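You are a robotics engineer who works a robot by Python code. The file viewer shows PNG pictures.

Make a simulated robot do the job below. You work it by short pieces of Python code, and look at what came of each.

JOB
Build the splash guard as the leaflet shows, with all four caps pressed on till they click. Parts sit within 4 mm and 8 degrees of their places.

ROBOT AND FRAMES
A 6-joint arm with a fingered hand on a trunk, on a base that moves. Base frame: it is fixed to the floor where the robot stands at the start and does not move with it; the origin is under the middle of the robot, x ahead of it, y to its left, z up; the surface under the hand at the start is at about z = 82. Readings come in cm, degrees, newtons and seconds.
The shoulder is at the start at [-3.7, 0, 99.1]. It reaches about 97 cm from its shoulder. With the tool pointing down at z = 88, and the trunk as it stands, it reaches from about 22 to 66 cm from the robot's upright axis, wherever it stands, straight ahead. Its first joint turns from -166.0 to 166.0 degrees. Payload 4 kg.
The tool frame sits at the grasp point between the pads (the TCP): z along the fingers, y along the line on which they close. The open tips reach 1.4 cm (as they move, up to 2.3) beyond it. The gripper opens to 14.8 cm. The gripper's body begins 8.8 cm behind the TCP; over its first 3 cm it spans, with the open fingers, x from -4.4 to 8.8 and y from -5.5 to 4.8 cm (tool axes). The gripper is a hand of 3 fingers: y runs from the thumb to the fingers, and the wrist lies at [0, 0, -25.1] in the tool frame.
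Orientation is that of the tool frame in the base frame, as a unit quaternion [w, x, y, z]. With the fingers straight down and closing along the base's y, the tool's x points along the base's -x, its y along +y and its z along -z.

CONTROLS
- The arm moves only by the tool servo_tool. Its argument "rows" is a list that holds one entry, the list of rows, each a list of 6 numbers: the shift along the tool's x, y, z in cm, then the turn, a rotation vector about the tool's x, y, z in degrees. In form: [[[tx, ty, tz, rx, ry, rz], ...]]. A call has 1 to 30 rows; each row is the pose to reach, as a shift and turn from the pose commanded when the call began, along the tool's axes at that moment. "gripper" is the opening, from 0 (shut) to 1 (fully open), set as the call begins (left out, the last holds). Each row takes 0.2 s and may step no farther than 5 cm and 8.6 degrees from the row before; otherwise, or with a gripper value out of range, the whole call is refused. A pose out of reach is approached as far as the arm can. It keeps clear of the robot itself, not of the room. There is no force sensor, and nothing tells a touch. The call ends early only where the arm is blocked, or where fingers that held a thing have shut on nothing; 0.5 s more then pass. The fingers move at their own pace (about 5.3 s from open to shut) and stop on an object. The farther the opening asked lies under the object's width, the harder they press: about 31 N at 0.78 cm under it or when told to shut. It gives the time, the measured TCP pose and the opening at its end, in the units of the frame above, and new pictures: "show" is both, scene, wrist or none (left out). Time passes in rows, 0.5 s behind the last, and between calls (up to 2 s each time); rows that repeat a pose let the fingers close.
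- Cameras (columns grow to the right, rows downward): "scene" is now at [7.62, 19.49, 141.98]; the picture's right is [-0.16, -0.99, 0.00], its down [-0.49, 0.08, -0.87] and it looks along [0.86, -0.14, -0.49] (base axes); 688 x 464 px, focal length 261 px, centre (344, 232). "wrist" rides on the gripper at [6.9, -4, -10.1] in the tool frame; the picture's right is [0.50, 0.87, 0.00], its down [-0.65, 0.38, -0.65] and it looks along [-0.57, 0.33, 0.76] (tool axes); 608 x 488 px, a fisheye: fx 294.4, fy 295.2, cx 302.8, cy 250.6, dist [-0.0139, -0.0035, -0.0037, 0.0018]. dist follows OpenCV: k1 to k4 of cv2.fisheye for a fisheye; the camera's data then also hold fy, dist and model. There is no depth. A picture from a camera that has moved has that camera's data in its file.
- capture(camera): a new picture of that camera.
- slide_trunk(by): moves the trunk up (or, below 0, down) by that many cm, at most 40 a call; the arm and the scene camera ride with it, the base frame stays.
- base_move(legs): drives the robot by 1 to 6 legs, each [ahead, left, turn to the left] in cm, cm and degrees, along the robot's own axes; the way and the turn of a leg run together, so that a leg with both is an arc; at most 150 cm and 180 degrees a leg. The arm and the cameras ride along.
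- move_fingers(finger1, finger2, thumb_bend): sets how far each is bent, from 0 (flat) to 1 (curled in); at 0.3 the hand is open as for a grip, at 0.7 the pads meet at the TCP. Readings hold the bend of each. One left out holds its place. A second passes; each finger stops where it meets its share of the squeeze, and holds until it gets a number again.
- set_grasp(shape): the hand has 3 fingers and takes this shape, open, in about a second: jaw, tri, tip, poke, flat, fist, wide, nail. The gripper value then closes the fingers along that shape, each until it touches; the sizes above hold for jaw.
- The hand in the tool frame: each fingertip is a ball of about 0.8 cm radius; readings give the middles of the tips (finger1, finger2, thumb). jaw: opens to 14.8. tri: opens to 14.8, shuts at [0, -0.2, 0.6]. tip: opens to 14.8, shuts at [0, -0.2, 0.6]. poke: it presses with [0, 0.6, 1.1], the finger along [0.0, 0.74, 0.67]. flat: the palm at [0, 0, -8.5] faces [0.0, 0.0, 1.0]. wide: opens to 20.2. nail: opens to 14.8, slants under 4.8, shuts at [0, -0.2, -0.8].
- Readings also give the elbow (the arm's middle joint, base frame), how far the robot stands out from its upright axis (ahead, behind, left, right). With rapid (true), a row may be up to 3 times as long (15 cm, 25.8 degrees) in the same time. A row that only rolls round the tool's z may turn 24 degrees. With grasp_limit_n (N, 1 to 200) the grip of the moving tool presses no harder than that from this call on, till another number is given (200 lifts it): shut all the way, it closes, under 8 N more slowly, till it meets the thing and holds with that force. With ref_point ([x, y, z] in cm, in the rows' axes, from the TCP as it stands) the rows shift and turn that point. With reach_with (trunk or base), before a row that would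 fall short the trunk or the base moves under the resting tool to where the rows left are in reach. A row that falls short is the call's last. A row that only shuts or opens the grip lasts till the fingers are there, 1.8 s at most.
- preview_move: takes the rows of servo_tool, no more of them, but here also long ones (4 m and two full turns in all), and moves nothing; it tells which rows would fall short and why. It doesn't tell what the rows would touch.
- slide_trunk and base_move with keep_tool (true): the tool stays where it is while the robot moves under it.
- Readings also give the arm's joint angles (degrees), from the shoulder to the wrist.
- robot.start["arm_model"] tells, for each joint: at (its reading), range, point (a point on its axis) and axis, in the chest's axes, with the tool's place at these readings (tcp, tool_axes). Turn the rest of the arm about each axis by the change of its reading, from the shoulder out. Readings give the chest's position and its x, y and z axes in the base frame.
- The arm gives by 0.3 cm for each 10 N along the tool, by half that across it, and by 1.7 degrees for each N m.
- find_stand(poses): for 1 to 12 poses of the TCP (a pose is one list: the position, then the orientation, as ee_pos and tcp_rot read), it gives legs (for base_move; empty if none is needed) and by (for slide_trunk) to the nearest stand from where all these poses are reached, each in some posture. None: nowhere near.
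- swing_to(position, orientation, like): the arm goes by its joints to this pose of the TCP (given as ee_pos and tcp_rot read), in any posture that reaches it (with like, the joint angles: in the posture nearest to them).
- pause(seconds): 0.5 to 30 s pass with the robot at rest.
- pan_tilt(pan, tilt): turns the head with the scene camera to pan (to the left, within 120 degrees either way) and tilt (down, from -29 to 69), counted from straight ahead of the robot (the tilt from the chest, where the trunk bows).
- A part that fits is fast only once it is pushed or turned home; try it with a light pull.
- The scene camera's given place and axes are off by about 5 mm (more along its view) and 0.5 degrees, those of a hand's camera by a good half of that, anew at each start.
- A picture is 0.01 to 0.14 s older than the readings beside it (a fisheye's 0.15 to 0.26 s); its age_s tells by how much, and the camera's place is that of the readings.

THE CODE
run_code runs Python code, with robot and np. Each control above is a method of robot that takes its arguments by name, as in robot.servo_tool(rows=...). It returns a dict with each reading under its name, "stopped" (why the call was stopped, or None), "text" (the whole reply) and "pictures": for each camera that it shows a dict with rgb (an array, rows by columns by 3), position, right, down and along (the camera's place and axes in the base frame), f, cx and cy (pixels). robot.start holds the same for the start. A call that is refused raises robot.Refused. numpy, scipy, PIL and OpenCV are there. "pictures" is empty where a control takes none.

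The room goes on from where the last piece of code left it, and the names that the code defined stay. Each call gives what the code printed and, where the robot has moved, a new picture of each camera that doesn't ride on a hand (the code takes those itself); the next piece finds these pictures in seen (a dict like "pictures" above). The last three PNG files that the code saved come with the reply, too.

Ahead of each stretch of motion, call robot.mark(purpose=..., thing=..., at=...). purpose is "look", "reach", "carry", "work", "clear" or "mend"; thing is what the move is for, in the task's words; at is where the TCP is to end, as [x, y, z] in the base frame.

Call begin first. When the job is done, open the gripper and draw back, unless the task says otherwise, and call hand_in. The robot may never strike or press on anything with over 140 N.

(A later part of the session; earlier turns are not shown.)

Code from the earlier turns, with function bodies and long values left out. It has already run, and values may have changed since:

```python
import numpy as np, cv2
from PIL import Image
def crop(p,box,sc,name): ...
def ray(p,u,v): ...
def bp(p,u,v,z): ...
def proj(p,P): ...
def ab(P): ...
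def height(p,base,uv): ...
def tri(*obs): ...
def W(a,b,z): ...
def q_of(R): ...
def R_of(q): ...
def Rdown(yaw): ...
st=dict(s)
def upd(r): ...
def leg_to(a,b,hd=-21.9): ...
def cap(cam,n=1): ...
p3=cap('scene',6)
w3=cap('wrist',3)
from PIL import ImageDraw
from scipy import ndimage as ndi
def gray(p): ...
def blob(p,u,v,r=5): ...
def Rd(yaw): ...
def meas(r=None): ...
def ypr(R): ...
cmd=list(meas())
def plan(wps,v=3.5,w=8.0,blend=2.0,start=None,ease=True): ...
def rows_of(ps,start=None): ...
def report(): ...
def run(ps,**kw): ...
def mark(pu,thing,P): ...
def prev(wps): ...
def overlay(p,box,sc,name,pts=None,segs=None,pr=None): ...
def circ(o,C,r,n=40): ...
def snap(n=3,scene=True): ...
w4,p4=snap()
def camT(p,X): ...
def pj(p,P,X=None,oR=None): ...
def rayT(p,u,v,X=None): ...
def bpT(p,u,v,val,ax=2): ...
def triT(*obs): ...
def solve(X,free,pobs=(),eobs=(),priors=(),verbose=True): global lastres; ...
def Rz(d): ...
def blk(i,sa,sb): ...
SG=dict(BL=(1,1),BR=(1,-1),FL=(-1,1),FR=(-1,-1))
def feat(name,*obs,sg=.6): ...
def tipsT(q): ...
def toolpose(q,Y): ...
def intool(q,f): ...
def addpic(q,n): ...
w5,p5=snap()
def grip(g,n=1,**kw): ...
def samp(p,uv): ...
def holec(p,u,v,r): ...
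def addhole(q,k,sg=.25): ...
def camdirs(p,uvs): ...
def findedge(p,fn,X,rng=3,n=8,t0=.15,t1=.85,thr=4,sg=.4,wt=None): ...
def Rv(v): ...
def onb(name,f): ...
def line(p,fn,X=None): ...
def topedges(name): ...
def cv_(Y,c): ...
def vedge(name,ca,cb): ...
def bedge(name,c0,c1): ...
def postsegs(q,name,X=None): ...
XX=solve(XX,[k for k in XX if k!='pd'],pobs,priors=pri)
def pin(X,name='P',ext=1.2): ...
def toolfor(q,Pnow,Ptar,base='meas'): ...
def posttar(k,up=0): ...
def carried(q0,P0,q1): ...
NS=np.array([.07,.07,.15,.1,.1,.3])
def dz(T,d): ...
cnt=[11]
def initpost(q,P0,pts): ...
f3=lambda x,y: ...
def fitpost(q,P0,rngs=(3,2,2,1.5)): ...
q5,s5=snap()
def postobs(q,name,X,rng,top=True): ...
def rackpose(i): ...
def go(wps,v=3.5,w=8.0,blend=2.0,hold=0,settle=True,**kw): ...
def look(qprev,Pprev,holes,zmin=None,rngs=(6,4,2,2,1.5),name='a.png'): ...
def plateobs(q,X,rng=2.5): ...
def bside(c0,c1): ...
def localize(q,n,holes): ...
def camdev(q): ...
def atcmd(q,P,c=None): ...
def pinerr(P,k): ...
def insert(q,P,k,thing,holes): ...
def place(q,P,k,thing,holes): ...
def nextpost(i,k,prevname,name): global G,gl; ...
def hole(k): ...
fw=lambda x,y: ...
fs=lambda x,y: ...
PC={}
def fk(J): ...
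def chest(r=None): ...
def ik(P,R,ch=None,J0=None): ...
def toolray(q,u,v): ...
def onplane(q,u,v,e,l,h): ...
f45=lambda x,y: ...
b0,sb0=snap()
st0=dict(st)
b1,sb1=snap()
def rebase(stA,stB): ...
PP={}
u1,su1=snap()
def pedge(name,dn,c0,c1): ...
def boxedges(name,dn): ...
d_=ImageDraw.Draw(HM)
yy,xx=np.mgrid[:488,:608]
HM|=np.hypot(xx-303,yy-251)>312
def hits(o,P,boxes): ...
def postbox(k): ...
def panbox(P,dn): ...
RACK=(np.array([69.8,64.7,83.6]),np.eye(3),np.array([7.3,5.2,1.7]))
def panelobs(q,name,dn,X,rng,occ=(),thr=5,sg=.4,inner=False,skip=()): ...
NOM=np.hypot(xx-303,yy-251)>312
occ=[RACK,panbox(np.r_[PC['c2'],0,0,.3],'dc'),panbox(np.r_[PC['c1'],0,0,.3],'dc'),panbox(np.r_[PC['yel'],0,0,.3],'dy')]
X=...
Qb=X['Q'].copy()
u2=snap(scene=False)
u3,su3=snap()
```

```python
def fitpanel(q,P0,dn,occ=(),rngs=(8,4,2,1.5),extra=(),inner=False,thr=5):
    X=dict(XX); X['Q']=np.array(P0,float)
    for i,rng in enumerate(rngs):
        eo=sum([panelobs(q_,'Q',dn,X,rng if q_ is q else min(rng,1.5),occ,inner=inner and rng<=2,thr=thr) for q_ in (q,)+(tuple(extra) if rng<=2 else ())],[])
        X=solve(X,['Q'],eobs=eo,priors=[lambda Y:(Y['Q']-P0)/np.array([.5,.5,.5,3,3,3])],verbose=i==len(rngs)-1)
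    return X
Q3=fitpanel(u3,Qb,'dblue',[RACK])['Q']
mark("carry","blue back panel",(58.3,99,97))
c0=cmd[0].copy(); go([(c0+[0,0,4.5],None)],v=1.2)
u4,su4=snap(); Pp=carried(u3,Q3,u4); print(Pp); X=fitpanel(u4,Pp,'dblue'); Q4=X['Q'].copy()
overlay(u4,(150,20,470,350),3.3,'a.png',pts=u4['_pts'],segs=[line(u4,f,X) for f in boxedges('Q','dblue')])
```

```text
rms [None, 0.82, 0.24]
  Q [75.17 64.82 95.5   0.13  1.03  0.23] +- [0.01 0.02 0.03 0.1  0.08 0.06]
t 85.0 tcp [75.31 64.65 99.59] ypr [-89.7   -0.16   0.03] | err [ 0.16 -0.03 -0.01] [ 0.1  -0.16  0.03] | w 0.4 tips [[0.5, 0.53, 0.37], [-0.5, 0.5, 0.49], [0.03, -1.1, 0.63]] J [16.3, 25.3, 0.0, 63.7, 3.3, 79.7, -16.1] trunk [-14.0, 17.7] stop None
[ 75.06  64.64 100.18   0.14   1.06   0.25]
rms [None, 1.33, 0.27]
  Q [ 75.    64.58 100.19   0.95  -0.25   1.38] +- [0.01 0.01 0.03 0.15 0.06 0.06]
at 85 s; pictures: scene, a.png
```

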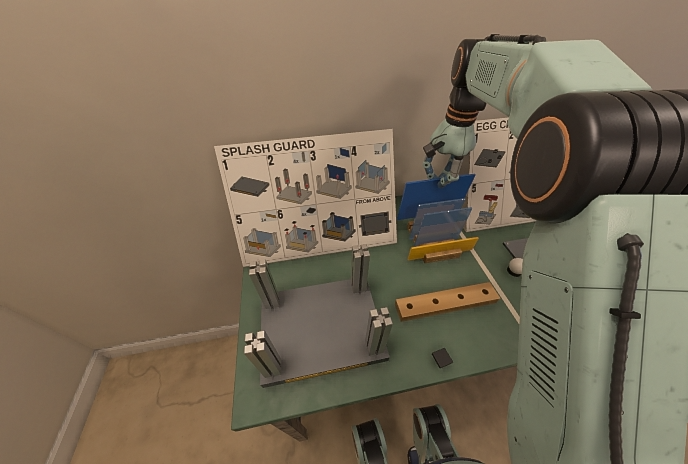

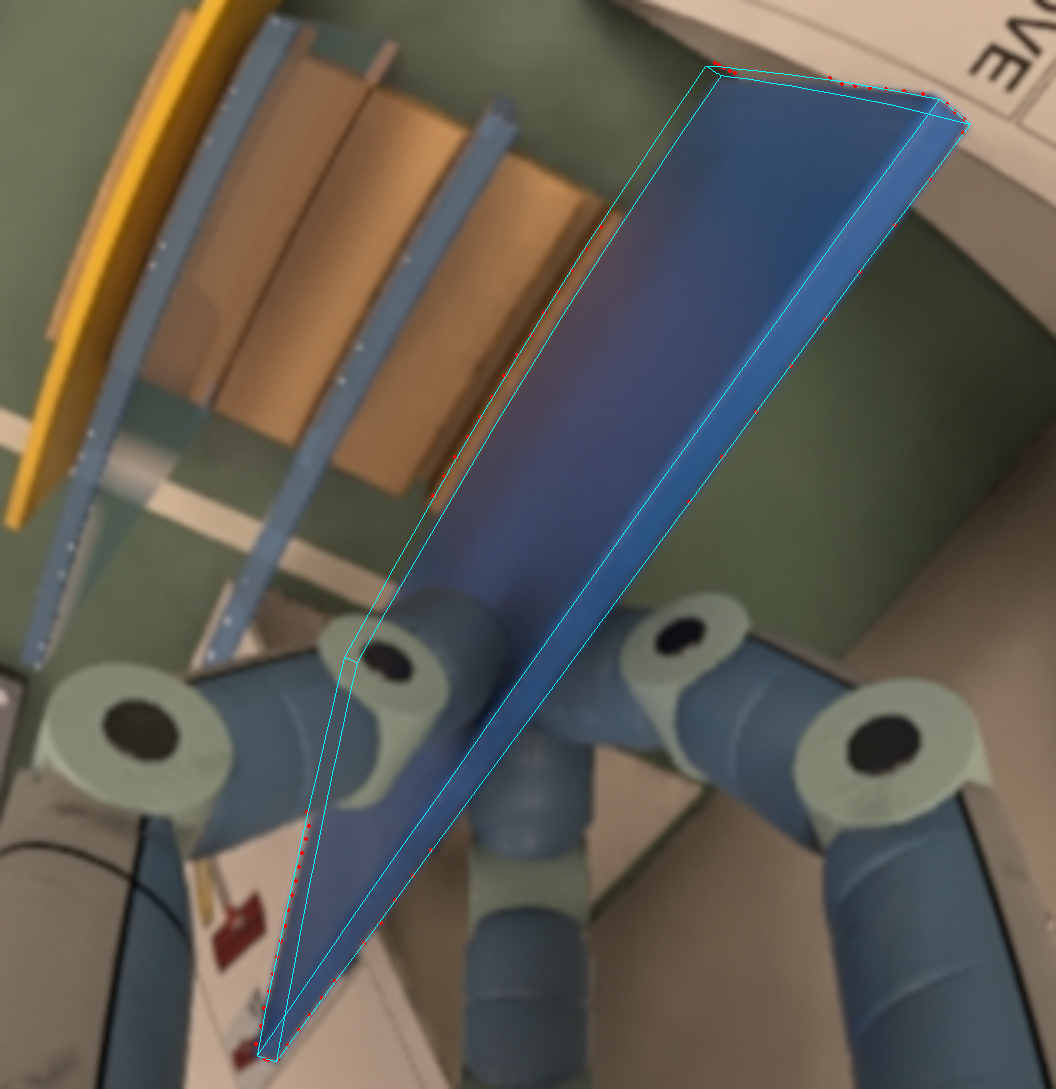

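```python
WT={'dblue':np.array([-.7,-.3,1.]),'dy':np.array([.9,.1,-1.]),'dc':np.array([-.7,-.3,1.])}
def panelobs(q,name,dn,X,rng,occ=(),thr=3,sg=.4,inner=False,skip=()):
    o,_=camT(q,X); P=X[name]; R=Rv(P[3:]); h=X[dn]*[1,1,.5]; c=(o-P[:3])@R+[0,0,h[2]]; ctr=P[:3]-R[:,2]*h[2]
    vis=lambda ax,s_: s_*c[ax]>h[ax]; E=[]; allp=[]
    for ax in(1,2,0):
        i,j=[k for k in range(3) if k!=ax]
        for si in(-1,1):
            for sj in(-1,1):
                nv=int(vis(i,si))+int(vis(j,sj))
                if nv==0 or (nv==2 and not inner) or (ax,si,sj) in skip: continue
                cs=[]
                for sa in(-1,1):
                    v=[0,0,0]; v[ax]=sa; v[i]=si; v[j]=sj; v[2]=(1-v[2])//2; cs.append(tuple(v))
                f=pedge(name,dn,*cs); L=line(q,f,X); ln=np.linalg.norm(np.diff(L,axis=0),axis=1).sum()
                if ln<4.5: continue
                n=int(np.clip(ln/3,1,30)); m=min(.5,2.5/ln); P0,P1=f(X); D=[]
                Pm=(P0+P1)/2; um=pj(q,Pm,X)[0]; tg=pj(q,Pm+1e-3*(P1-P0),X)[0]-um; sgn=np.sign((tg[::-1]*[1,-1])@(pj(q,Pm+1e-3*(ctr-Pm),X)[0]-um))
                for t in np.linspace(m,1-m,n):
                    Pt=P0+t*(P1-P0); uv=pj(q,Pt,X)[0]
                    if not(3<uv[0]<q['rgb'].shape[1]-3 and 3<uv[1]<q['rgb'].shape[0]-3): continue
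                    if q.get('dist') is not None and q.get('mask',HM)[int(uv[1]),int(uv[0])]: continue
                    if hits(o,Pt,occ): continue
                    q['_pts']=[]; e=findedge(q,f,X,rng,1,t,t,thr=thr,wt=WT[dn]*sgn if (nv==1 and rng>1.5) else None)
                    if e: D.append(e[2][0]); allp+=q['_pts']
                if D: E.append((q,f,np.array(D),sg))
    q['_pts']=allp; return E
def fitpanel(q,P0,dn,occ=(),rngs=(10,5,2.5,1.5),inner=False,thr=3,skip=()):
    X=dict(XX); X['Q']=np.array(P0,float)
    for i,rng in enumerate(rngs):
        eo=panelobs(q,'Q',dn,X,rng,occ,inner=inner and rng<=2,thr=thr,skip=skip)
        X=solve(X,['Q'],eobs=eo,priors=[lambda Y:(Y['Q']-P0)/np.array([.5,.5,.5,3,3,3])],verbose=i==len(rngs)-1)
    return X
Q4=fitpanel(u4,Q4,'dblue')['Q']
def pantar(k1,k2,dn,zb,yaw=0): 
    c=(hole(k1)(XX)+hole(k2)(XX))/2; return np.r_[c[:2],zb+XX[dn][2],0,0,XX['base'][3]+yaw]
T=toolfor(u4,atcmd(u4,Q4),pantar('BL','BR','dblue',99.3),'cmd'); print(T[0],ypr(T[1]))
c0=cmd[0].copy()
go([((c0[0],c0[1],109.6),None),((71,69,113.3),T[1]),(T[0]+[0,-1.5,1.4],T[1]),T],v=2.6,blend=1.6,hold=1)
u5,su5=snap(); localize(u5,'u5',[]); print(camdev(u5))
Pp=carried(u4,Q4,u5); print(Pp); X=fitpanel(u5,Pp,'dblue'); Q5=X['Q'].copy()
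def psegs(q,k,P=None):
    X=dict(XX,P=posttar(k,.07) if P is None else P); return [line(q,f,X) for f in topedges('P')]
overlay(u5,(100,0,480,350),3,'a.png',pts=u5['_pts'],segs=[line(u5,f,X) for f in boxedges('Q','dblue')]+sum([psegs(u5,k) for k in SG],[]))
overlay(su5,(210,130,410,390),4.5,'b.png',segs=[line(su5,f,X) for f in boxedges('Q','dblue')]+sum([psegs(su5,k) for k in SG],[]))
```

```text
rms [None, 0.7, 0.23]
  Q [ 74.99  64.62 100.19   0.46  -1.82   1.12] +- [0.01 0.01 0.02 0.1  0.05 0.04]
[ 58.47  98.93 111.68] [-90.49   1.68  -0.47]
t 89.9 tcp [ 58.57  99.05 111.54] ypr [-90.43   1.5   -0.37] | err [ 0.1   0.13 -0.14] [ 0.06 -0.18  0.11] | w 0.43 tips [[0.5, 0.53, 0.37], [-0.5, 0.5, 0.49], [0.02, -0.95, 0.53]] J [-29.8, 2.6, 0.0, 80.5, -5.2, 88.4, 30.8] trunk [-14.0, 17.7] stop None
[] [4, 22, 27] n [-0.08  0.07  0.07  0.1   0.13 -0.05]
[ 0.13  0.02 -0.15  0.08 -0.   -0.02]
[ 58.24  98.94 112.15   0.08  -0.     0.26]
rms [None, 0.78, 0.1]
  Q [ 58.25  98.95 112.17  -0.12  -0.32  -0.33] +- [0.01 0.01 0.02 0.11 0.05 0.05]
at 90 s; pictures: scene, a.png, b.png
```

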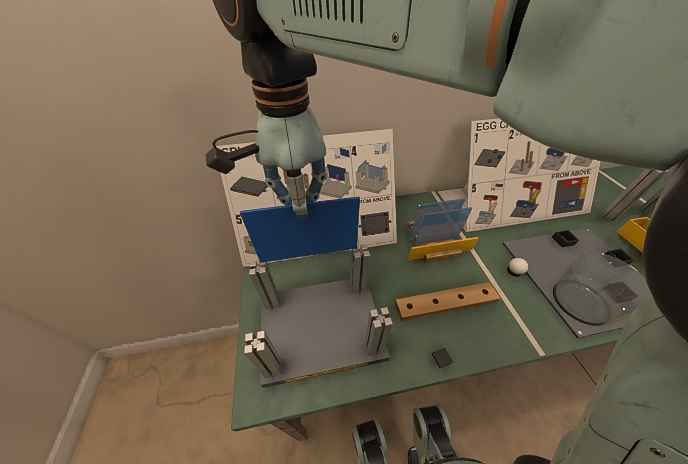

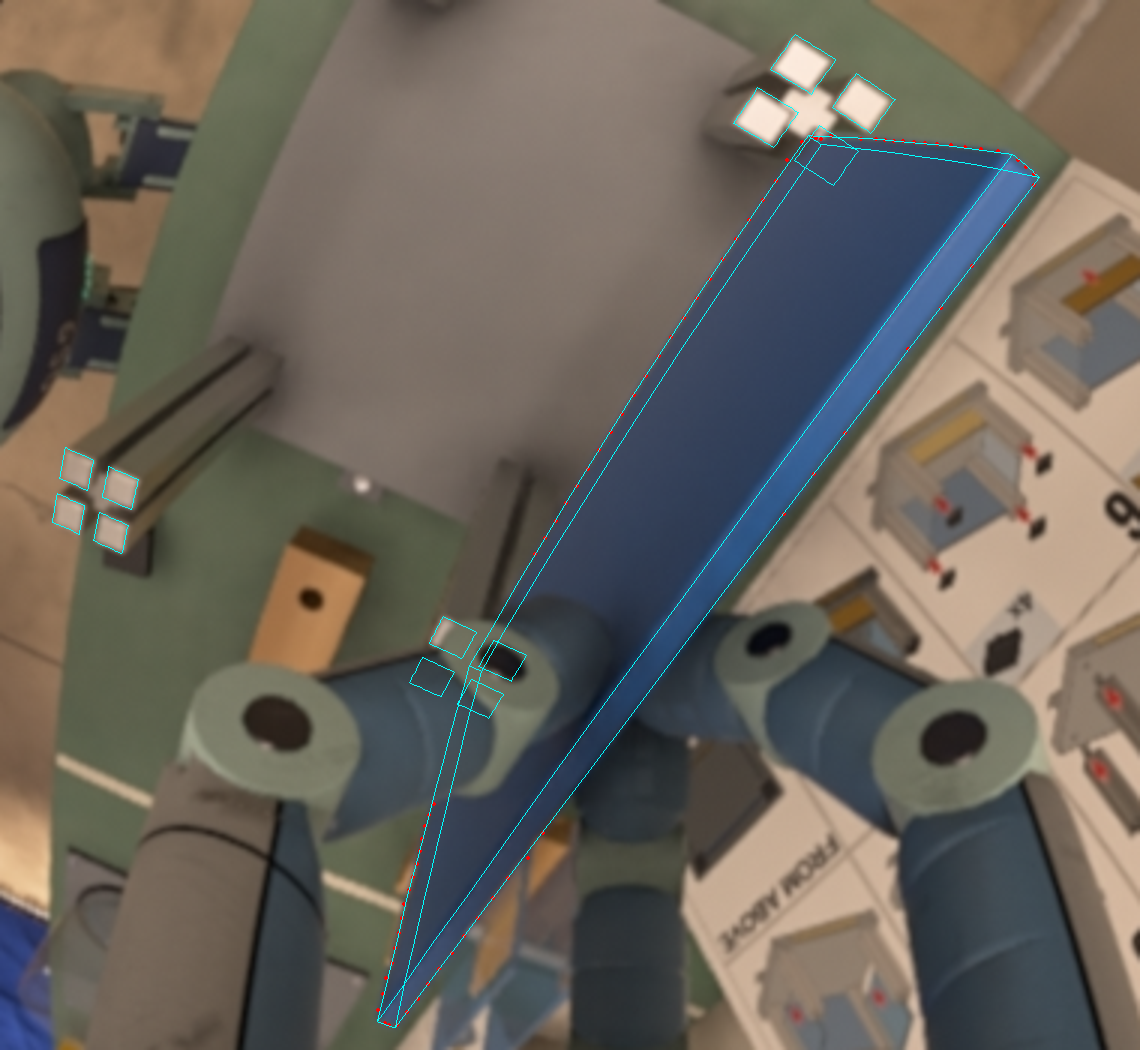

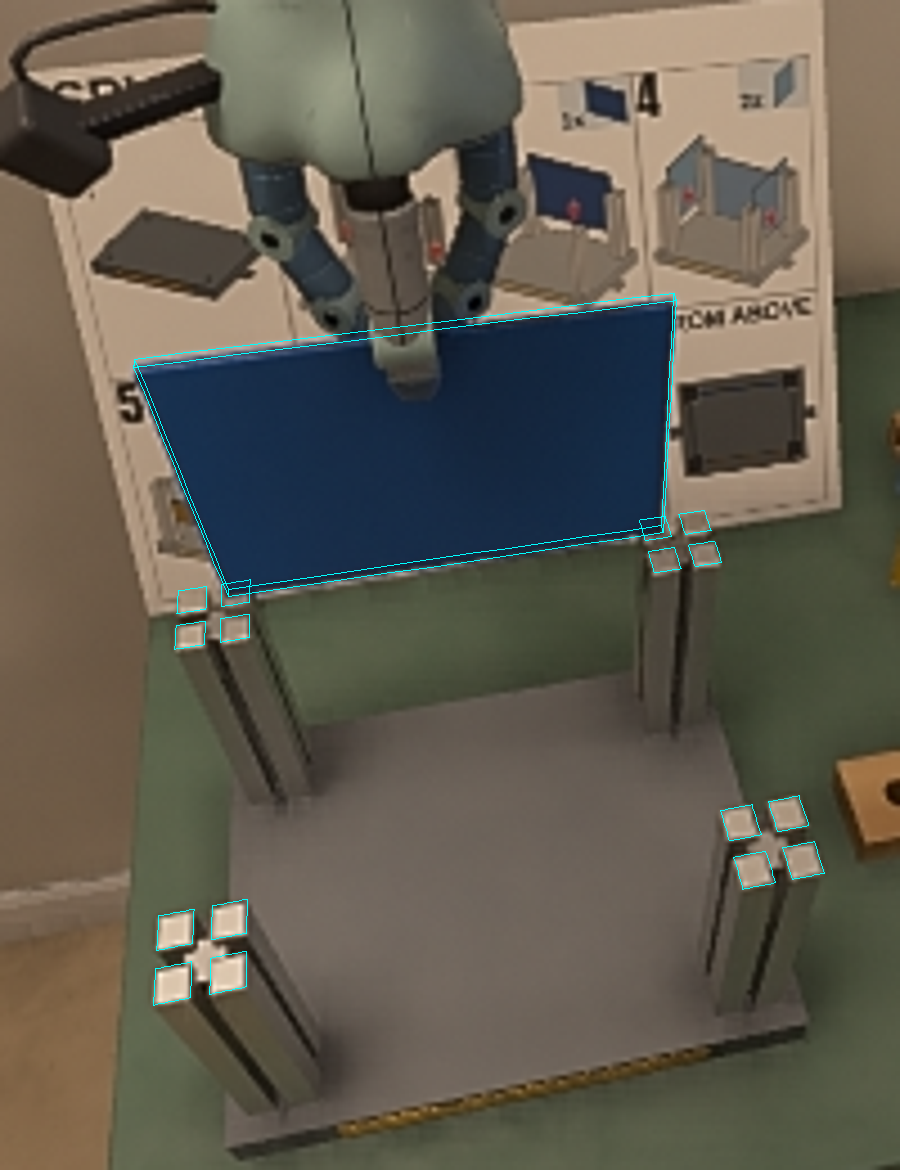

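```python
for k in SG: XX['T'+k]=posttar(k,.08)
def visible(q,Pt,X,occ):
    uv=pj(q,Pt,X)[0]
    if not(4<uv[0]<q['rgb'].shape[1]-4 and 4<uv[1]<q['rgb'].shape[0]-4): return False
    if q.get('dist') is not None and q.get('mask',HM)[int(uv[1]),int(uv[0])]: return False
    return not hits(camT(q,X)[0],Pt,occ)
def topobs(q,X,rng,occ=(),ks=SG):
    E=[]
    for k in ks:
        for f in topedges('T'+k):
            P0,P1=f(X)
            if visible(q,P0,X,occ) and visible(q,P1,X,occ):
                e=findedge(q,f,X,rng,3,.3,.7,thr=10,sg=.6)
                if e: E.append(e)
    return E
def handbox(q): 
    P,R=q['cmd']; return [(P-R[:,2]*15,R,np.array([7,7,16.5])),(P+R@[7,-4,-10.5],R,np.array([3,3,3.]))]
su5['id']='su5'; XX['n_su5']=np.zeros(6); X=dict(XX)
for rng in(2,1.5):
    eo=topobs(b0,X,rng,ks=['FR'])+topobs(b1,X,rng,ks=['FR','BR'])+topobs(q5,X,rng,ks=['BL'])+topobs(u5,X,rng,[panbox(Q5,'dblue')])+topobs(su5,X,1.25,[panbox(Q5,'dblue')])+topobs(sb1,X,1.25)
    eo+=sum([plateobs(q_,X,rng)[:4] for q_ in(b0,b1,q5,u5)],[])
    ns=['n_'+q_['id'] for q_ in(b0,b1,q5,u5,su5,sb1)]
    X=solve(X,['T'+k for k in SG]+ns,eobs=eo,priors=[lambda Y,n=n:Y[n]/NS for n in ns]+[lambda Y,k=k:(Y['T'+k]-posttar(k,.08))/np.array([.05,.05,.02,.01,.01,1]) for k in SG],verbose=rng==1.5)
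for k in SG: print(k,X['T'+k]-posttar(k,.08))
for n in ns: print(n,X[n])
XX=X
crop(b1,(275,85,360,165),12,'a.png')
overlay(b1,(275,85,360,165),12,'a.png',segs=psegs(b1,'BR',XX['TBR'])+[pj(b1,XX['TBR'][:3]+np.array([[1,1,0],[1,-1,0],[-1,-1,0],[-1,1,0],[1,1,0]])*.7-[0,0,.4])])
print(triT((w4,180+670/5,80+461/5),(w5,230+377/5,100+678/5)),XX['post1'])
```

```text
rms [None, 0.67, 0.78]
  TBL [ 58.07 108.87  98.32  -0.    -0.    -0.35] +- [0.02 0.02 0.02 0.01 0.01 0.39]
  TBR [58.17 88.93 98.31  0.    0.    0.33] +- [0.02 0.02 0.02 0.01 0.01 0.41]
  TFL [ 44.05 108.86  98.32  -0.     0.     0.32] +- [0.03 0.03 0.02 0.01 0.01 0.6 ]
  TFR [44.17 88.86 98.32  0.   -0.    0.45] +- [0.02 0.02 0.02 0.01 0.01 0.29]
BL [ 0.01 -0.05 -0.   -0.   -0.   -0.63]
BR [ 0.   -0.01 -0.02  0.    0.    0.04]
FL [-0.01  0.02 -0.   -0.    0.    0.03]
FR [ 0.02 -0.01 -0.01  0.   -0.    0.17]
n_b0 [-0.13  0.11  0.19  0.07  0.07 -0.1 ]
n_b1 [ 0.05  0.05  0.12 -0.02  0.05 -0.2 ]
n_w17 [-0.02  0.23 -0.23  0.06  0.01 -0.08]
n_u5 [-0.1   0.07  0.15  0.14  0.06 -0.09]
n_su5 [-0.02 -0.02  0.15 -0.02 -0.02 -0.04]
n_sb1 [ 0.   -0.03  0.13 -0.01 -0.01 -0.01]
(array([51.18, 79.35, 97.41]), [0.01, 0.01]) [51.19 78.75  0.37]
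at 90 s; pictures: a.png
```

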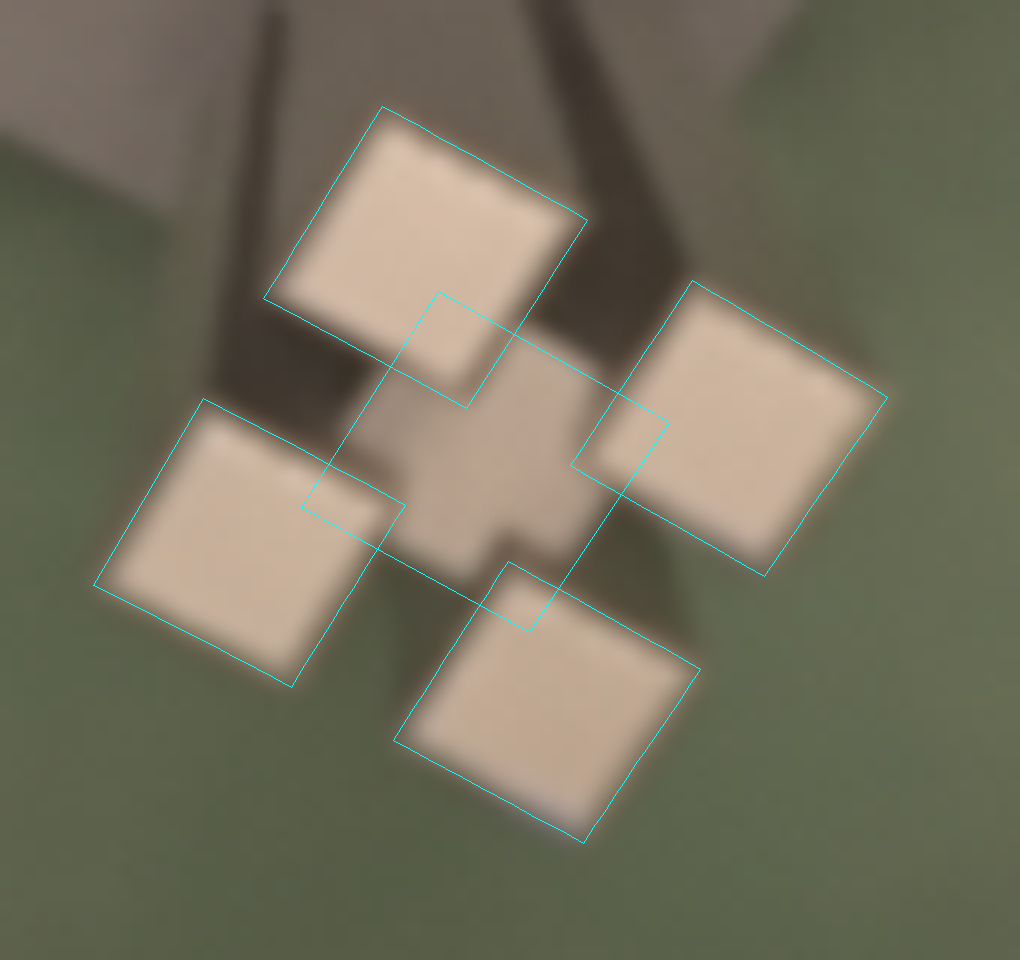

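```python
placed=[]
def pantar(k1,k2,dn,zb,yaw=0): 
    c=(XX['T'+k1]+XX['T'+k2])/2; return np.r_[c[:2],zb+XX[dn][2],0,0,XX['base'][3]+yaw]
def jointfit(q,sq,Q0,dn,skip=(),usescene=True,inner=False):
    global XX
    X=dict(XX); X['Q']=Q0.copy(); qs_=[q]+([sq] if sq is not None else []); ns=['n_'+x['id'] for x in qs_]
    for n in ns: X.setdefault(n,np.zeros(6))
    for rng in(2,1.5):
        oc=[panbox(X['Q'],dn)]+placed; pb=[postbox(k) for k in SG]
        eo=topobs(q,X,rng,oc)+plateobs(q,X,rng)[:4]
        if sq is not None: eo+=topobs(sq,X,1.25,oc+handbox(sq))
        eo+=panelobs(q,'Q',dn,X,rng,pb,skip=skip,inner=inner)
        if sq is not None and usescene: eo+=panelobs(sq,'Q',dn,X,1.6,pb+handbox(sq),sg=.6)
        X=solve(X,['Q']+ns,eobs=eo,priors=[lambda Y,n=n:Y[n]/(NS*1.5) for n in ns]+[lambda Y:(Y['Q']-Q0)/np.array([.5,.5,.5,3,3,3])],verbose=rng==1.5)
    Q=X.pop('Q'); XX=X; return Q
def corners(Q,dn,tar):
    Rt=Rv(tar[3:]); return np.array([Rt.T@(Q[:3]+Rv(Q[3:])@[0,s_*XX[dn][1],-XX[dn][2]]-np.r_[tar[:2],98.32])-[0,s_*XX[dn][1],0] for s_ in(1,-1)])
def lookpanel(qprev,Qprev,dn,tar,rngs=(8,4,2.5),skip=(),usescene=True,inner=False):
    cnt[0]+=1; q,sq=snap(); localize(q,'w%d'%cnt[0],[]); sq['id']='s%d'%cnt[0]
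    Pp=carried(qprev,Qprev,q); Q=fitpanel(q,Pp,dn,[postbox(k) for k in SG],rngs,skip=skip)['Q']; Q=jointfit(q,sq,Q,dn,skip,usescene,inner)
    print('if rigid',carried(qprev,Qprev,q),'dev',camdev(q)); print('corners',corners(Q,dn,tar)); X=dict(XX,Q=Q)
    overlay(q,(100,0,480,350),3,'a.png',pts=q['_pts'],segs=[line(q,f,X) for f in boxedges('Q',dn)])
    overlay(sq,(210,130,410,390),4.5,'b.png',segs=[line(sq,f,X) for f in boxedges('Q',dn)])
    return q,sq,Q
tarB=pantar('BL','BR','dblue',98.75)
Q5=jointfit(u5,su5,fitpanel(u5,Q5,'dblue')['Q'],'dblue'); print(corners(Q5,'dblue',tarB))
go([toolfor(u5,Q5,tarB,'cmd')],hold=1)
u6,su6,Q6=lookpanel(u5,Q5,'dblue',tarB)
```

```text
rms [None, 0.78, 0.07]
  Q [ 58.23  98.96 112.25  -0.09  -0.39  -0.36] +- [0.01 0.01 0.02 0.11 0.05 0.05]
rms [None, 0.62, 0.48]
  Q [ 58.24  98.96 112.3   -0.01  -0.43  -0.34] +- [0.03 0.03 0.03 0.12 0.08 0.07]
[[0.32 0.06 0.98]
 [0.12 0.06 0.98]]
t 90.8 tcp [ 58.43  98.99 111.06] ypr [-89.95   1.5   -0.37] | err [ 0.08  0.12 -0.07] [-0.1  -0.61  0.11] | w 0.43 tips [[0.5, 0.53, 0.37], [-0.5, 0.5, 0.49], [0.02, -0.95, 0.53]] J [-29.8, 2.3, 0.0, 81.6, -5.2, 87.6, 30.3] trunk [-14.0, 17.7] stop None
[] [3, 22, 26] n [ 0.04  0.01  0.    0.01 -0.05  0.02]
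rms [None, 0.72, 0.03]
  Q [ 58.04  98.9  111.6   -0.02  -0.49   0.26] +- [0.01 0.01 0.02 0.1  0.05 0.04]
rms [None, 0.61, 0.45]
  Q [ 58.08  98.86 111.83   0.39  -0.58   0.29] +- [0.03 0.03 0.03 0.11 0.08 0.07]
if rigid [ 58.09  98.88 111.8    0.09  -0.52   0.23] dev [ 0.09  0.02  0.01  0.23 -0.6  -0.12]
corners [[0.09 0.05 0.57]
 [0.09 0.05 0.45]]
at 91 s; pictures: scene, a.png, b.png
```

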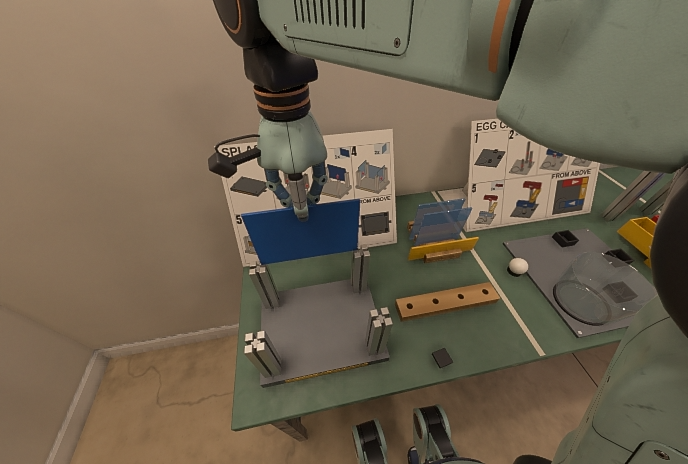

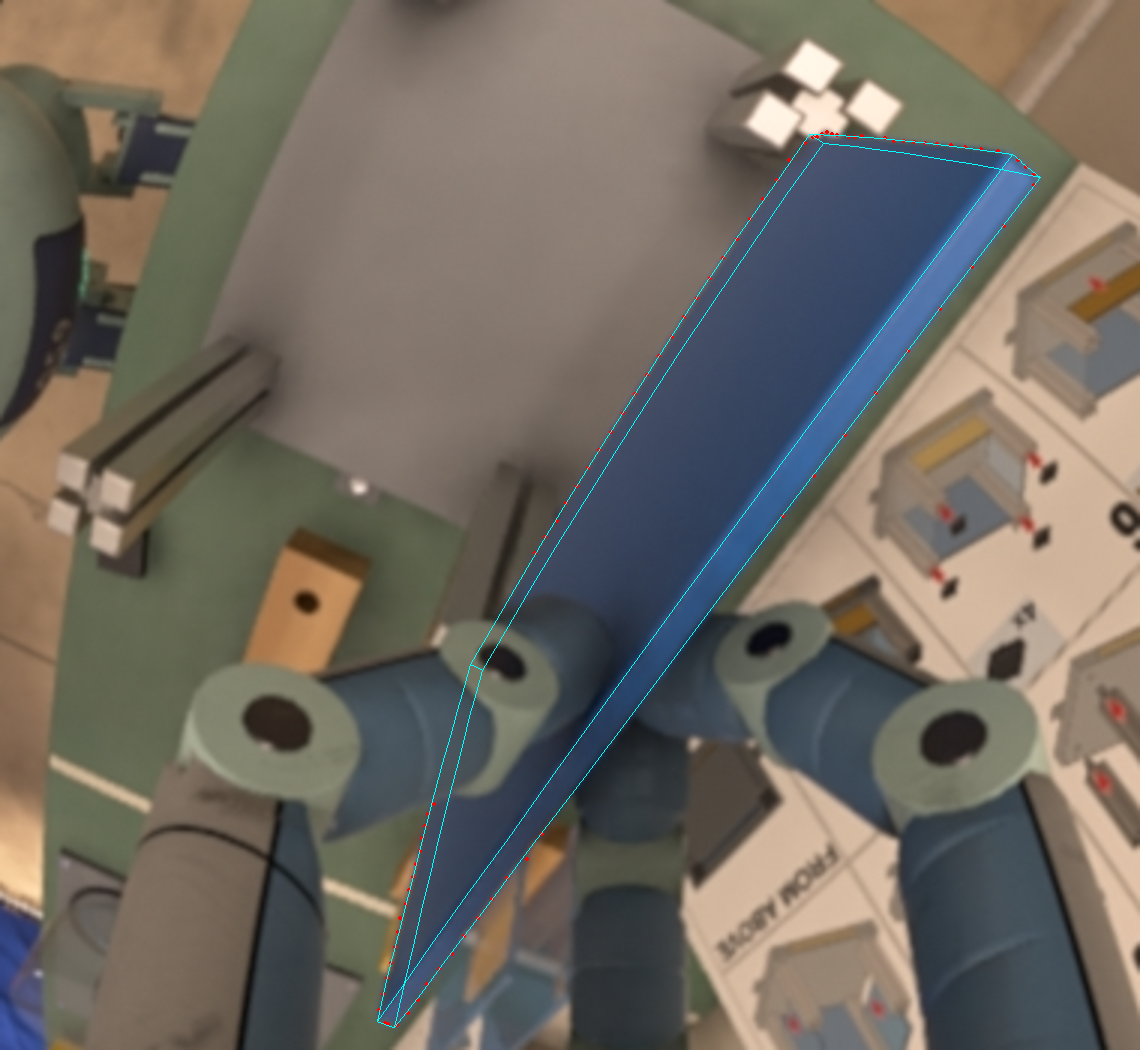

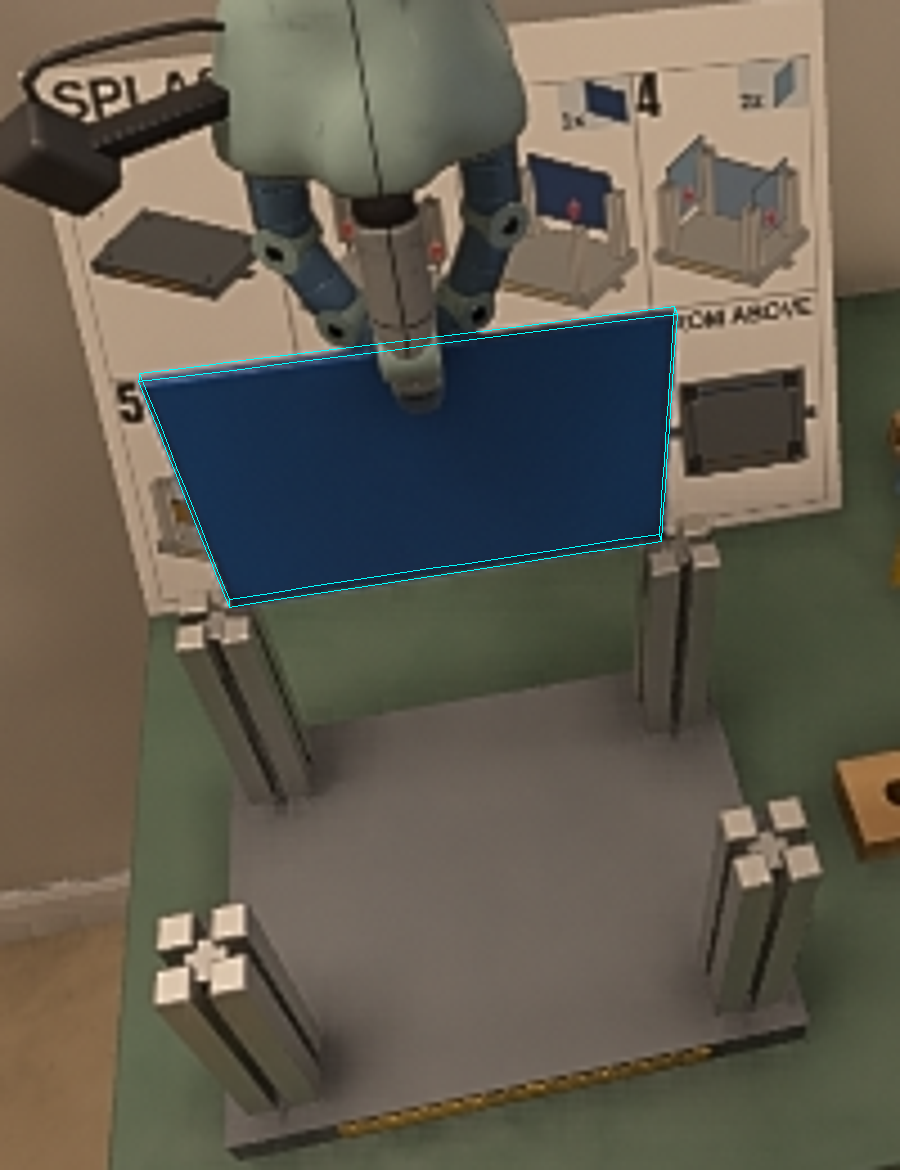

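```python
mark("work","blue back panel",(58.3,98.9,96.8))
c0=cmd[0].copy(); R0=cmd[1]
run([(c0+[-.08,-.03,-z_],R0) for z_ in(.1,.35,.6,.85,.92,.92)])
u7,su7,Q7=lookpanel(u6,Q6,'dblue',tarB)
```

```text
t 92.4 tcp [ 58.32  98.96 110.16] ypr [-90.01   1.62  -0.56] | err [ 0.05  0.13 -0.05] [-0.16 -0.48 -0.08] | w 0.43 tips [[0.5, 0.53, 0.37], [-0.5, 0.5, 0.49], [0.02, -0.95, 0.53]] J [-29.7, 2.3, 0.0, 83.1, -5.2, 86.1, 30.4] trunk [-14.0, 17.7] stop None
[] [2, 21, 26] n [ 0.    0.02 -0.05  0.03 -0.   -0.04]
rms [None, 0.79, 0.11]
  Q [ 58.05  98.87 110.63  -0.03   0.11   0.22] +- [0.01 0.01 0.02 0.1  0.05 0.05]
rms [None, 0.62, 0.49]
  Q [ 58.07  98.91 110.95   0.29  -0.06   0.31] +- [0.02 0.03 0.03 0.11 0.08 0.07]
if rigid [ 58.05  98.9  110.97   0.37  -0.55   0.31] dev [ 0.14  0.08  0.08  0.22 -0.57 -0.09]
corners [[-0.05  0.08 -0.32]
 [-0.04  0.08 -0.41]]
at 92 s; pictures: scene, a.png, b.png
```

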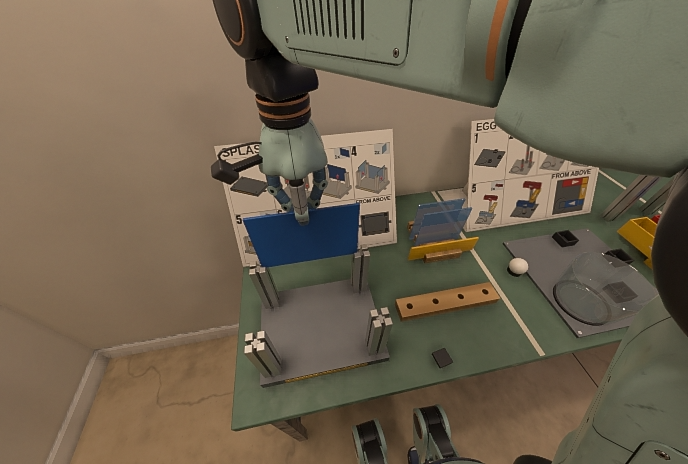

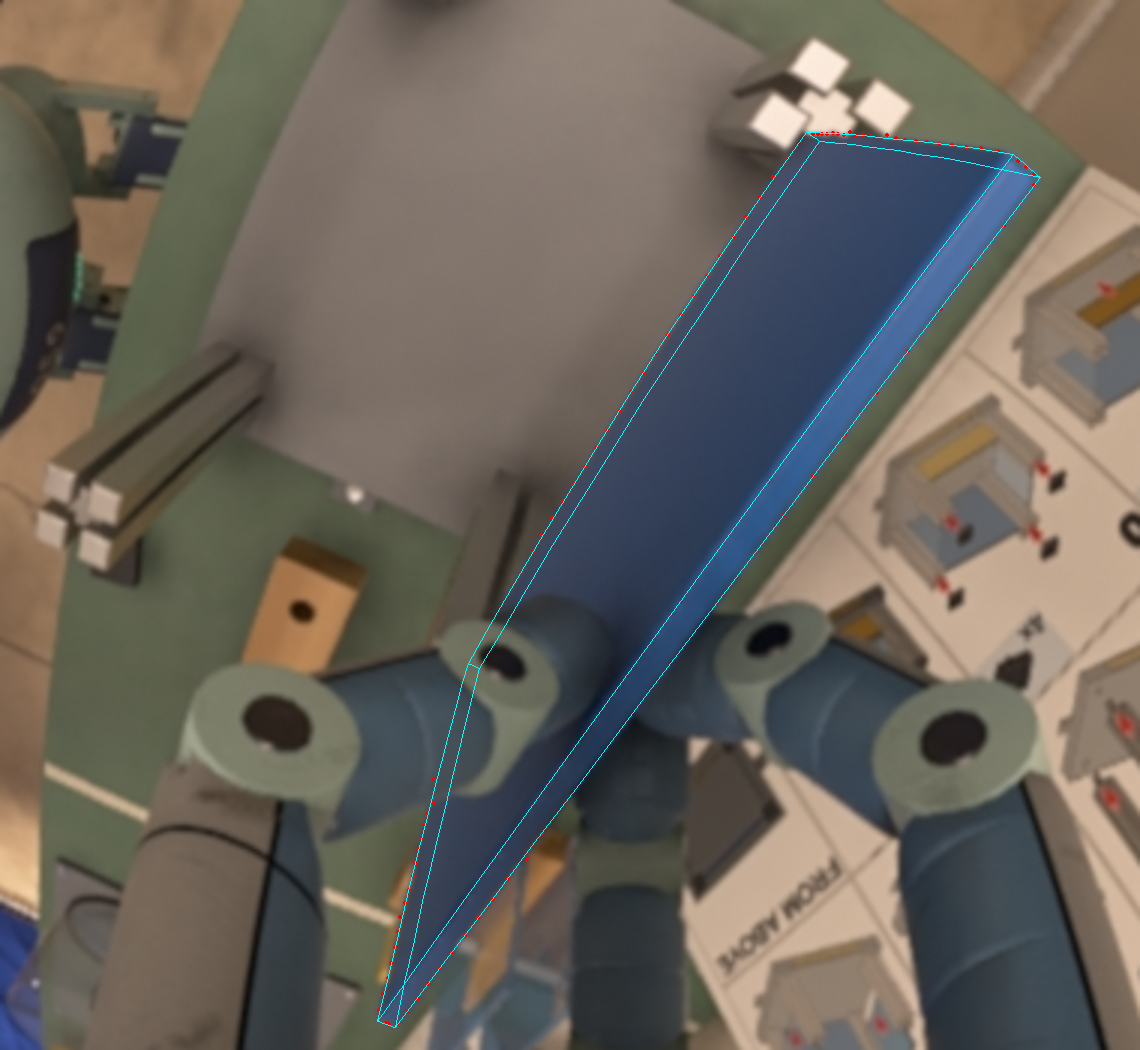

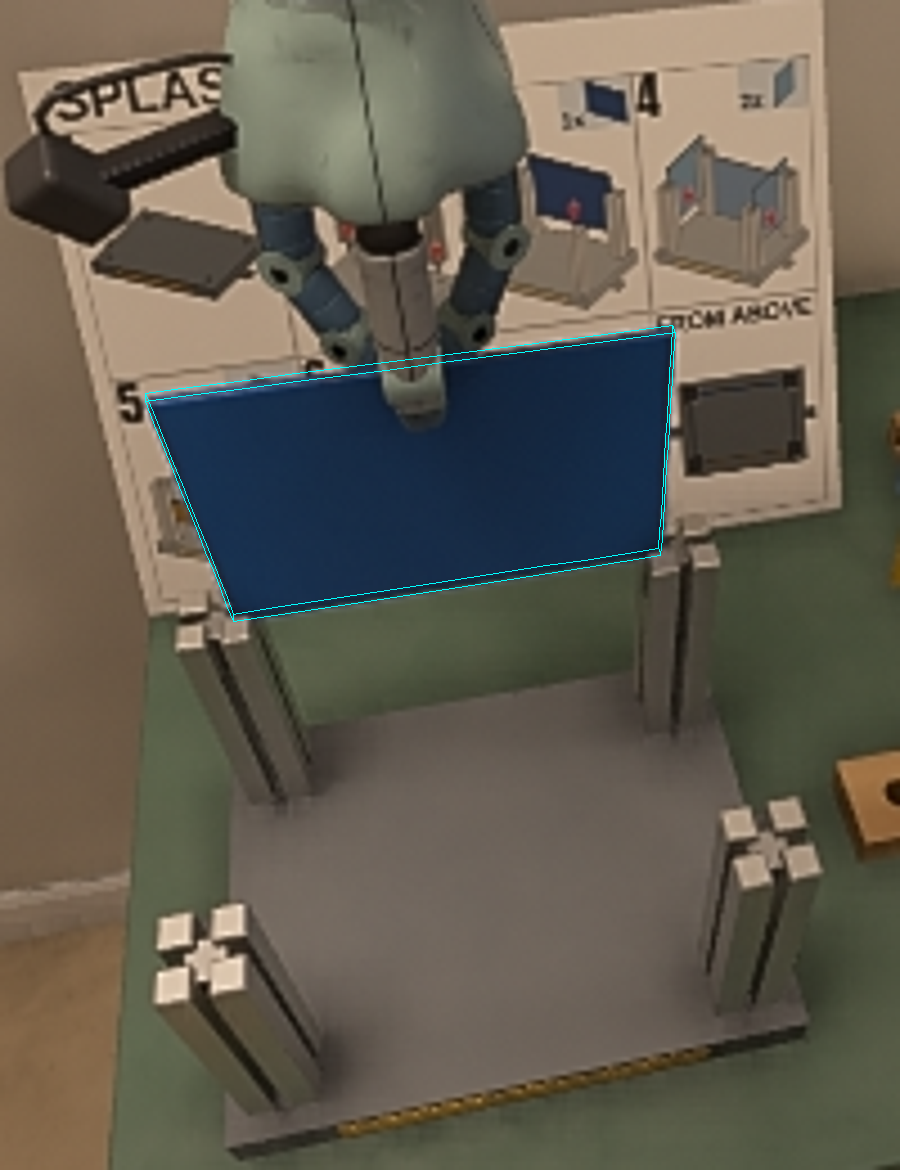

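```python
c0=cmd[0].copy(); R0=cmd[1]
run([(c0+[0,-.08,-z_],R0) for z_ in(.15,.45,.8,1.15,1.25,1.25)])
u8,su8,Q8=lookpanel(u7,Q7,'dblue',tarB)
Qr=carried(u7,Q7,u8)
if abs(Q8[2]-Qr[2])<.1 and abs(Q8[3]-Qr[3])<.6 and Q8[2]<Q7[2]-1.0:
    c0=cmd[0].copy(); d=Q8[2]-13-84.33
    go([(c0+[0,0,-d-.02],None)],v=1.4)
    u9,su9,Q9=lookpanel(u8,Q8,'dblue',tarB)
```

```text
t 93.7 tcp [ 58.29  98.8  108.85] ypr [-90.01   1.62  -0.56] | err [ 0.02  0.04 -0.11] [-0.16 -0.48 -0.08] | w 0.43 tips [[0.5, 0.53, 0.37], [-0.5, 0.5, 0.49], [0.02, -0.95, 0.53]] J [-29.4, 2.2, 0.0, 85.3, -5.2, 84.0, 30.3] trunk [-14.0, 17.7] stop None
[] [2, 21, 26] n [-0.    0.04  0.11  0.04  0.01 -0.01]
rms [None, 0.9, 0.04]
  Q [ 58.06  98.84 109.57   0.26  -0.02   0.27] +- [0.01 0.01 0.02 0.11 0.05 0.05]
rms [None, 0.59, 0.37]
  Q [ 58.05  98.83 109.7    0.51  -0.12   0.33] +- [0.02 0.03 0.03 0.13 0.08 0.07]
if rigid [ 58.05  98.83 109.7    0.25  -0.05   0.32] dev [ 0.13  0.08  0.07  0.19 -0.57 -0.08]
corners [[-0.05  0.04 -1.54]
 [-0.04  0.05 -1.71]]
t 96.2 tcp [58.36 98.86 96.62] ypr [-89.95   1.59  -0.31] | err [0.09 0.1  0.05] [-0.1  -0.52  0.18] | w 0.45 tips [[0.5, 0.53, 0.37], [-0.5, 0.5, 0.49], [0.04, -0.97, 0.45]] J [-27.6, 5.8, 0.0, 100.8, -5.4, 64.7, 30.3] trunk [-14.0, 17.7] stop None
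[] [11, 24] n [-0.08  0.04  0.02  0.05  0.07 -0.13]
rms [None, 0.35, 0.1]
  Q [58.14 98.78 97.4  -0.09  0.25  0.27] +- [0.18 0.5  0.46 0.47 0.51 0.17]
rms [None, 0.64, 0.44]
  Q [58.17 98.78 97.42 -0.01  0.37  0.26] +- [0.18 0.5  0.46 0.47 0.51 0.17]
if rigid [58.15 98.79 97.38  0.57 -0.01  0.23] dev [ 0.22  0.04  0.14  0.25 -0.45 -0.17]
corners [[ -0.03  -0.12 -13.91]
 [ -0.03  -0.12 -13.9 ]]
at 96 s; pictures: scene, a.png, b.png
```

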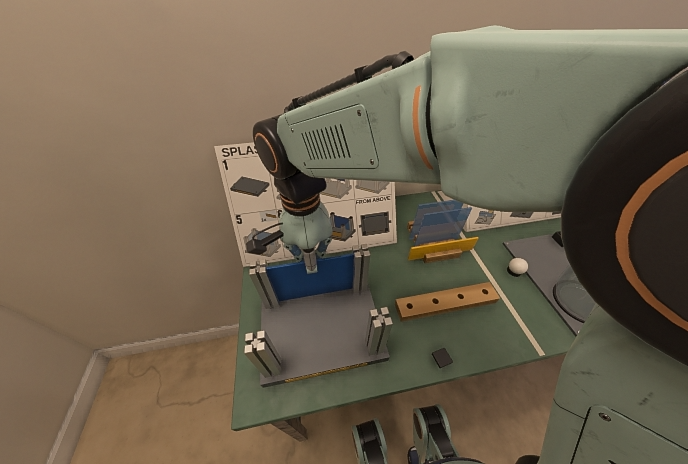

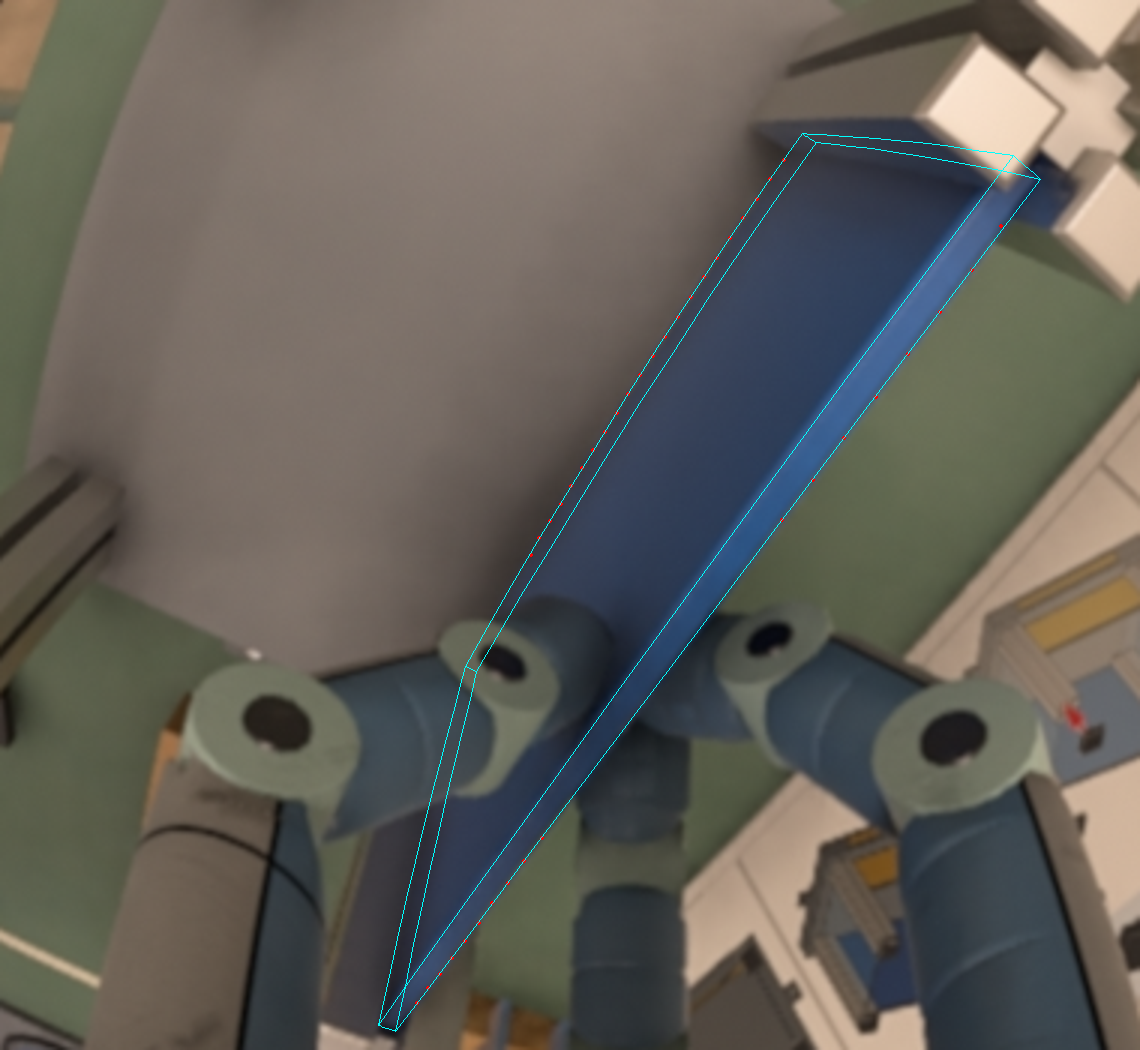

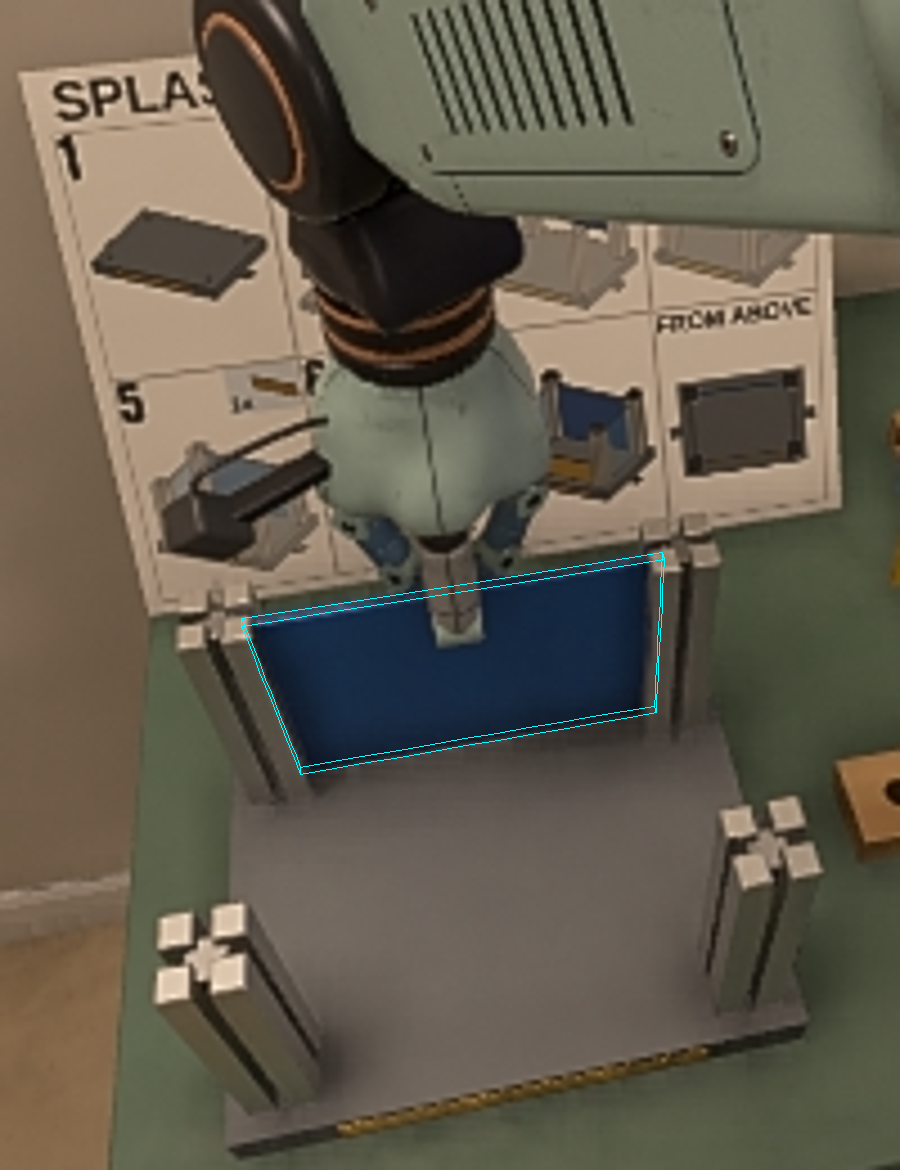

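```python
cmd[0]=cmd[0]+[.13,.05,0]
placed.append(panbox(pantar('BL','BR','dblue',84.35),'dblue'))
c0=cmd[0].copy(); mark("clear","blue back panel",c0+[0,0,5]); grip(.165)
mark("reach","first clear panel",(68.5,64.7,95.2))
go([((c0[0]+.1,c0[1],102.5),-89.8),((61,86,102.5),-89.8),((68.57,64.72,100),-89.8),((68.57,64.72,97.6),-89.8)],v=3.3,blend=2,hold=1)
v1,sv1=snap(); addpic(v1,'v1')
X=dict(XX); X['Q']=np.r_[68.17,64.72,95.5,0,0,.3]
for rng in(3,2,1.5):
    eo=panelobs(v1,'Q','dc',X,rng,[RACK],inner=rng<2)+sum([panelobs(q_,'Q','dc',X,min(rng,2),[RACK,occ[3]]) for q_ in(u1,w3,b1)],[])
    X=solve(X,['Q','dc','n_v1'],[],eo,priors=[lambda Y:Y['n_v1']/NS,lambda Y:(Y['dc']-[.2,6.19,13])/.1],verbose=rng==1.5)
XX['n_v1']=X['n_v1']; Qc1=X['Q'].copy(); print(camdev(v1),atcmd(v1,Qc1))
overlay(v1,(150,20,450,330),3.5,'a.png',pts=v1['_pts'],segs=[line(v1,f,X) for f in boxedges('Q','dc')])
```

```text
t 97.4 tcp [58.48 98.88 96.44] ypr [-89.94   2.1   -0.66] | err [ 0.08  0.07 -0.13] [-0.09 -0.01 -0.17] | w 2.55 tips [[1.7, 1.03, 0.6], [-1.74, 1.09, 0.64], [-0.01, -2.08, 0.55]] J [-27.7, 6.3, 0.0, 100.5, -5.5, 65.3, 30.4] trunk [-14.0, 17.7] stop None
t 101.1 tcp [68.69 64.82 97.53] ypr [-89.86  -0.1   -0.06] | err [ 0.12  0.1  -0.07] [-0.06 -0.1  -0.06] | w 2.53 tips [[1.7, 1.03, 0.6], [-1.74, 1.09, 0.64], [0.0, -1.99, 0.62]] J [18.1, 15.0, 0.0, 84.3, 3.7, 69.6, -18.3] trunk [-14.0, 17.7] stop None
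rms [None, 1.13, 0.34]
  Q [68.14 64.63 95.35  0.16 -0.02  0.42] +- [0.   0.01 0.01 0.08 0.07 0.06]
  dc [ 0.24  6.22 12.98] +- [0.   0.01 0.09]
[ 0.13 -0.02 -0.13 -0.03 -0.05 -0.23] [68.01 64.64 95.48  0.19  0.03  0.65]
at 101 s; pictures: scene, a.png
```

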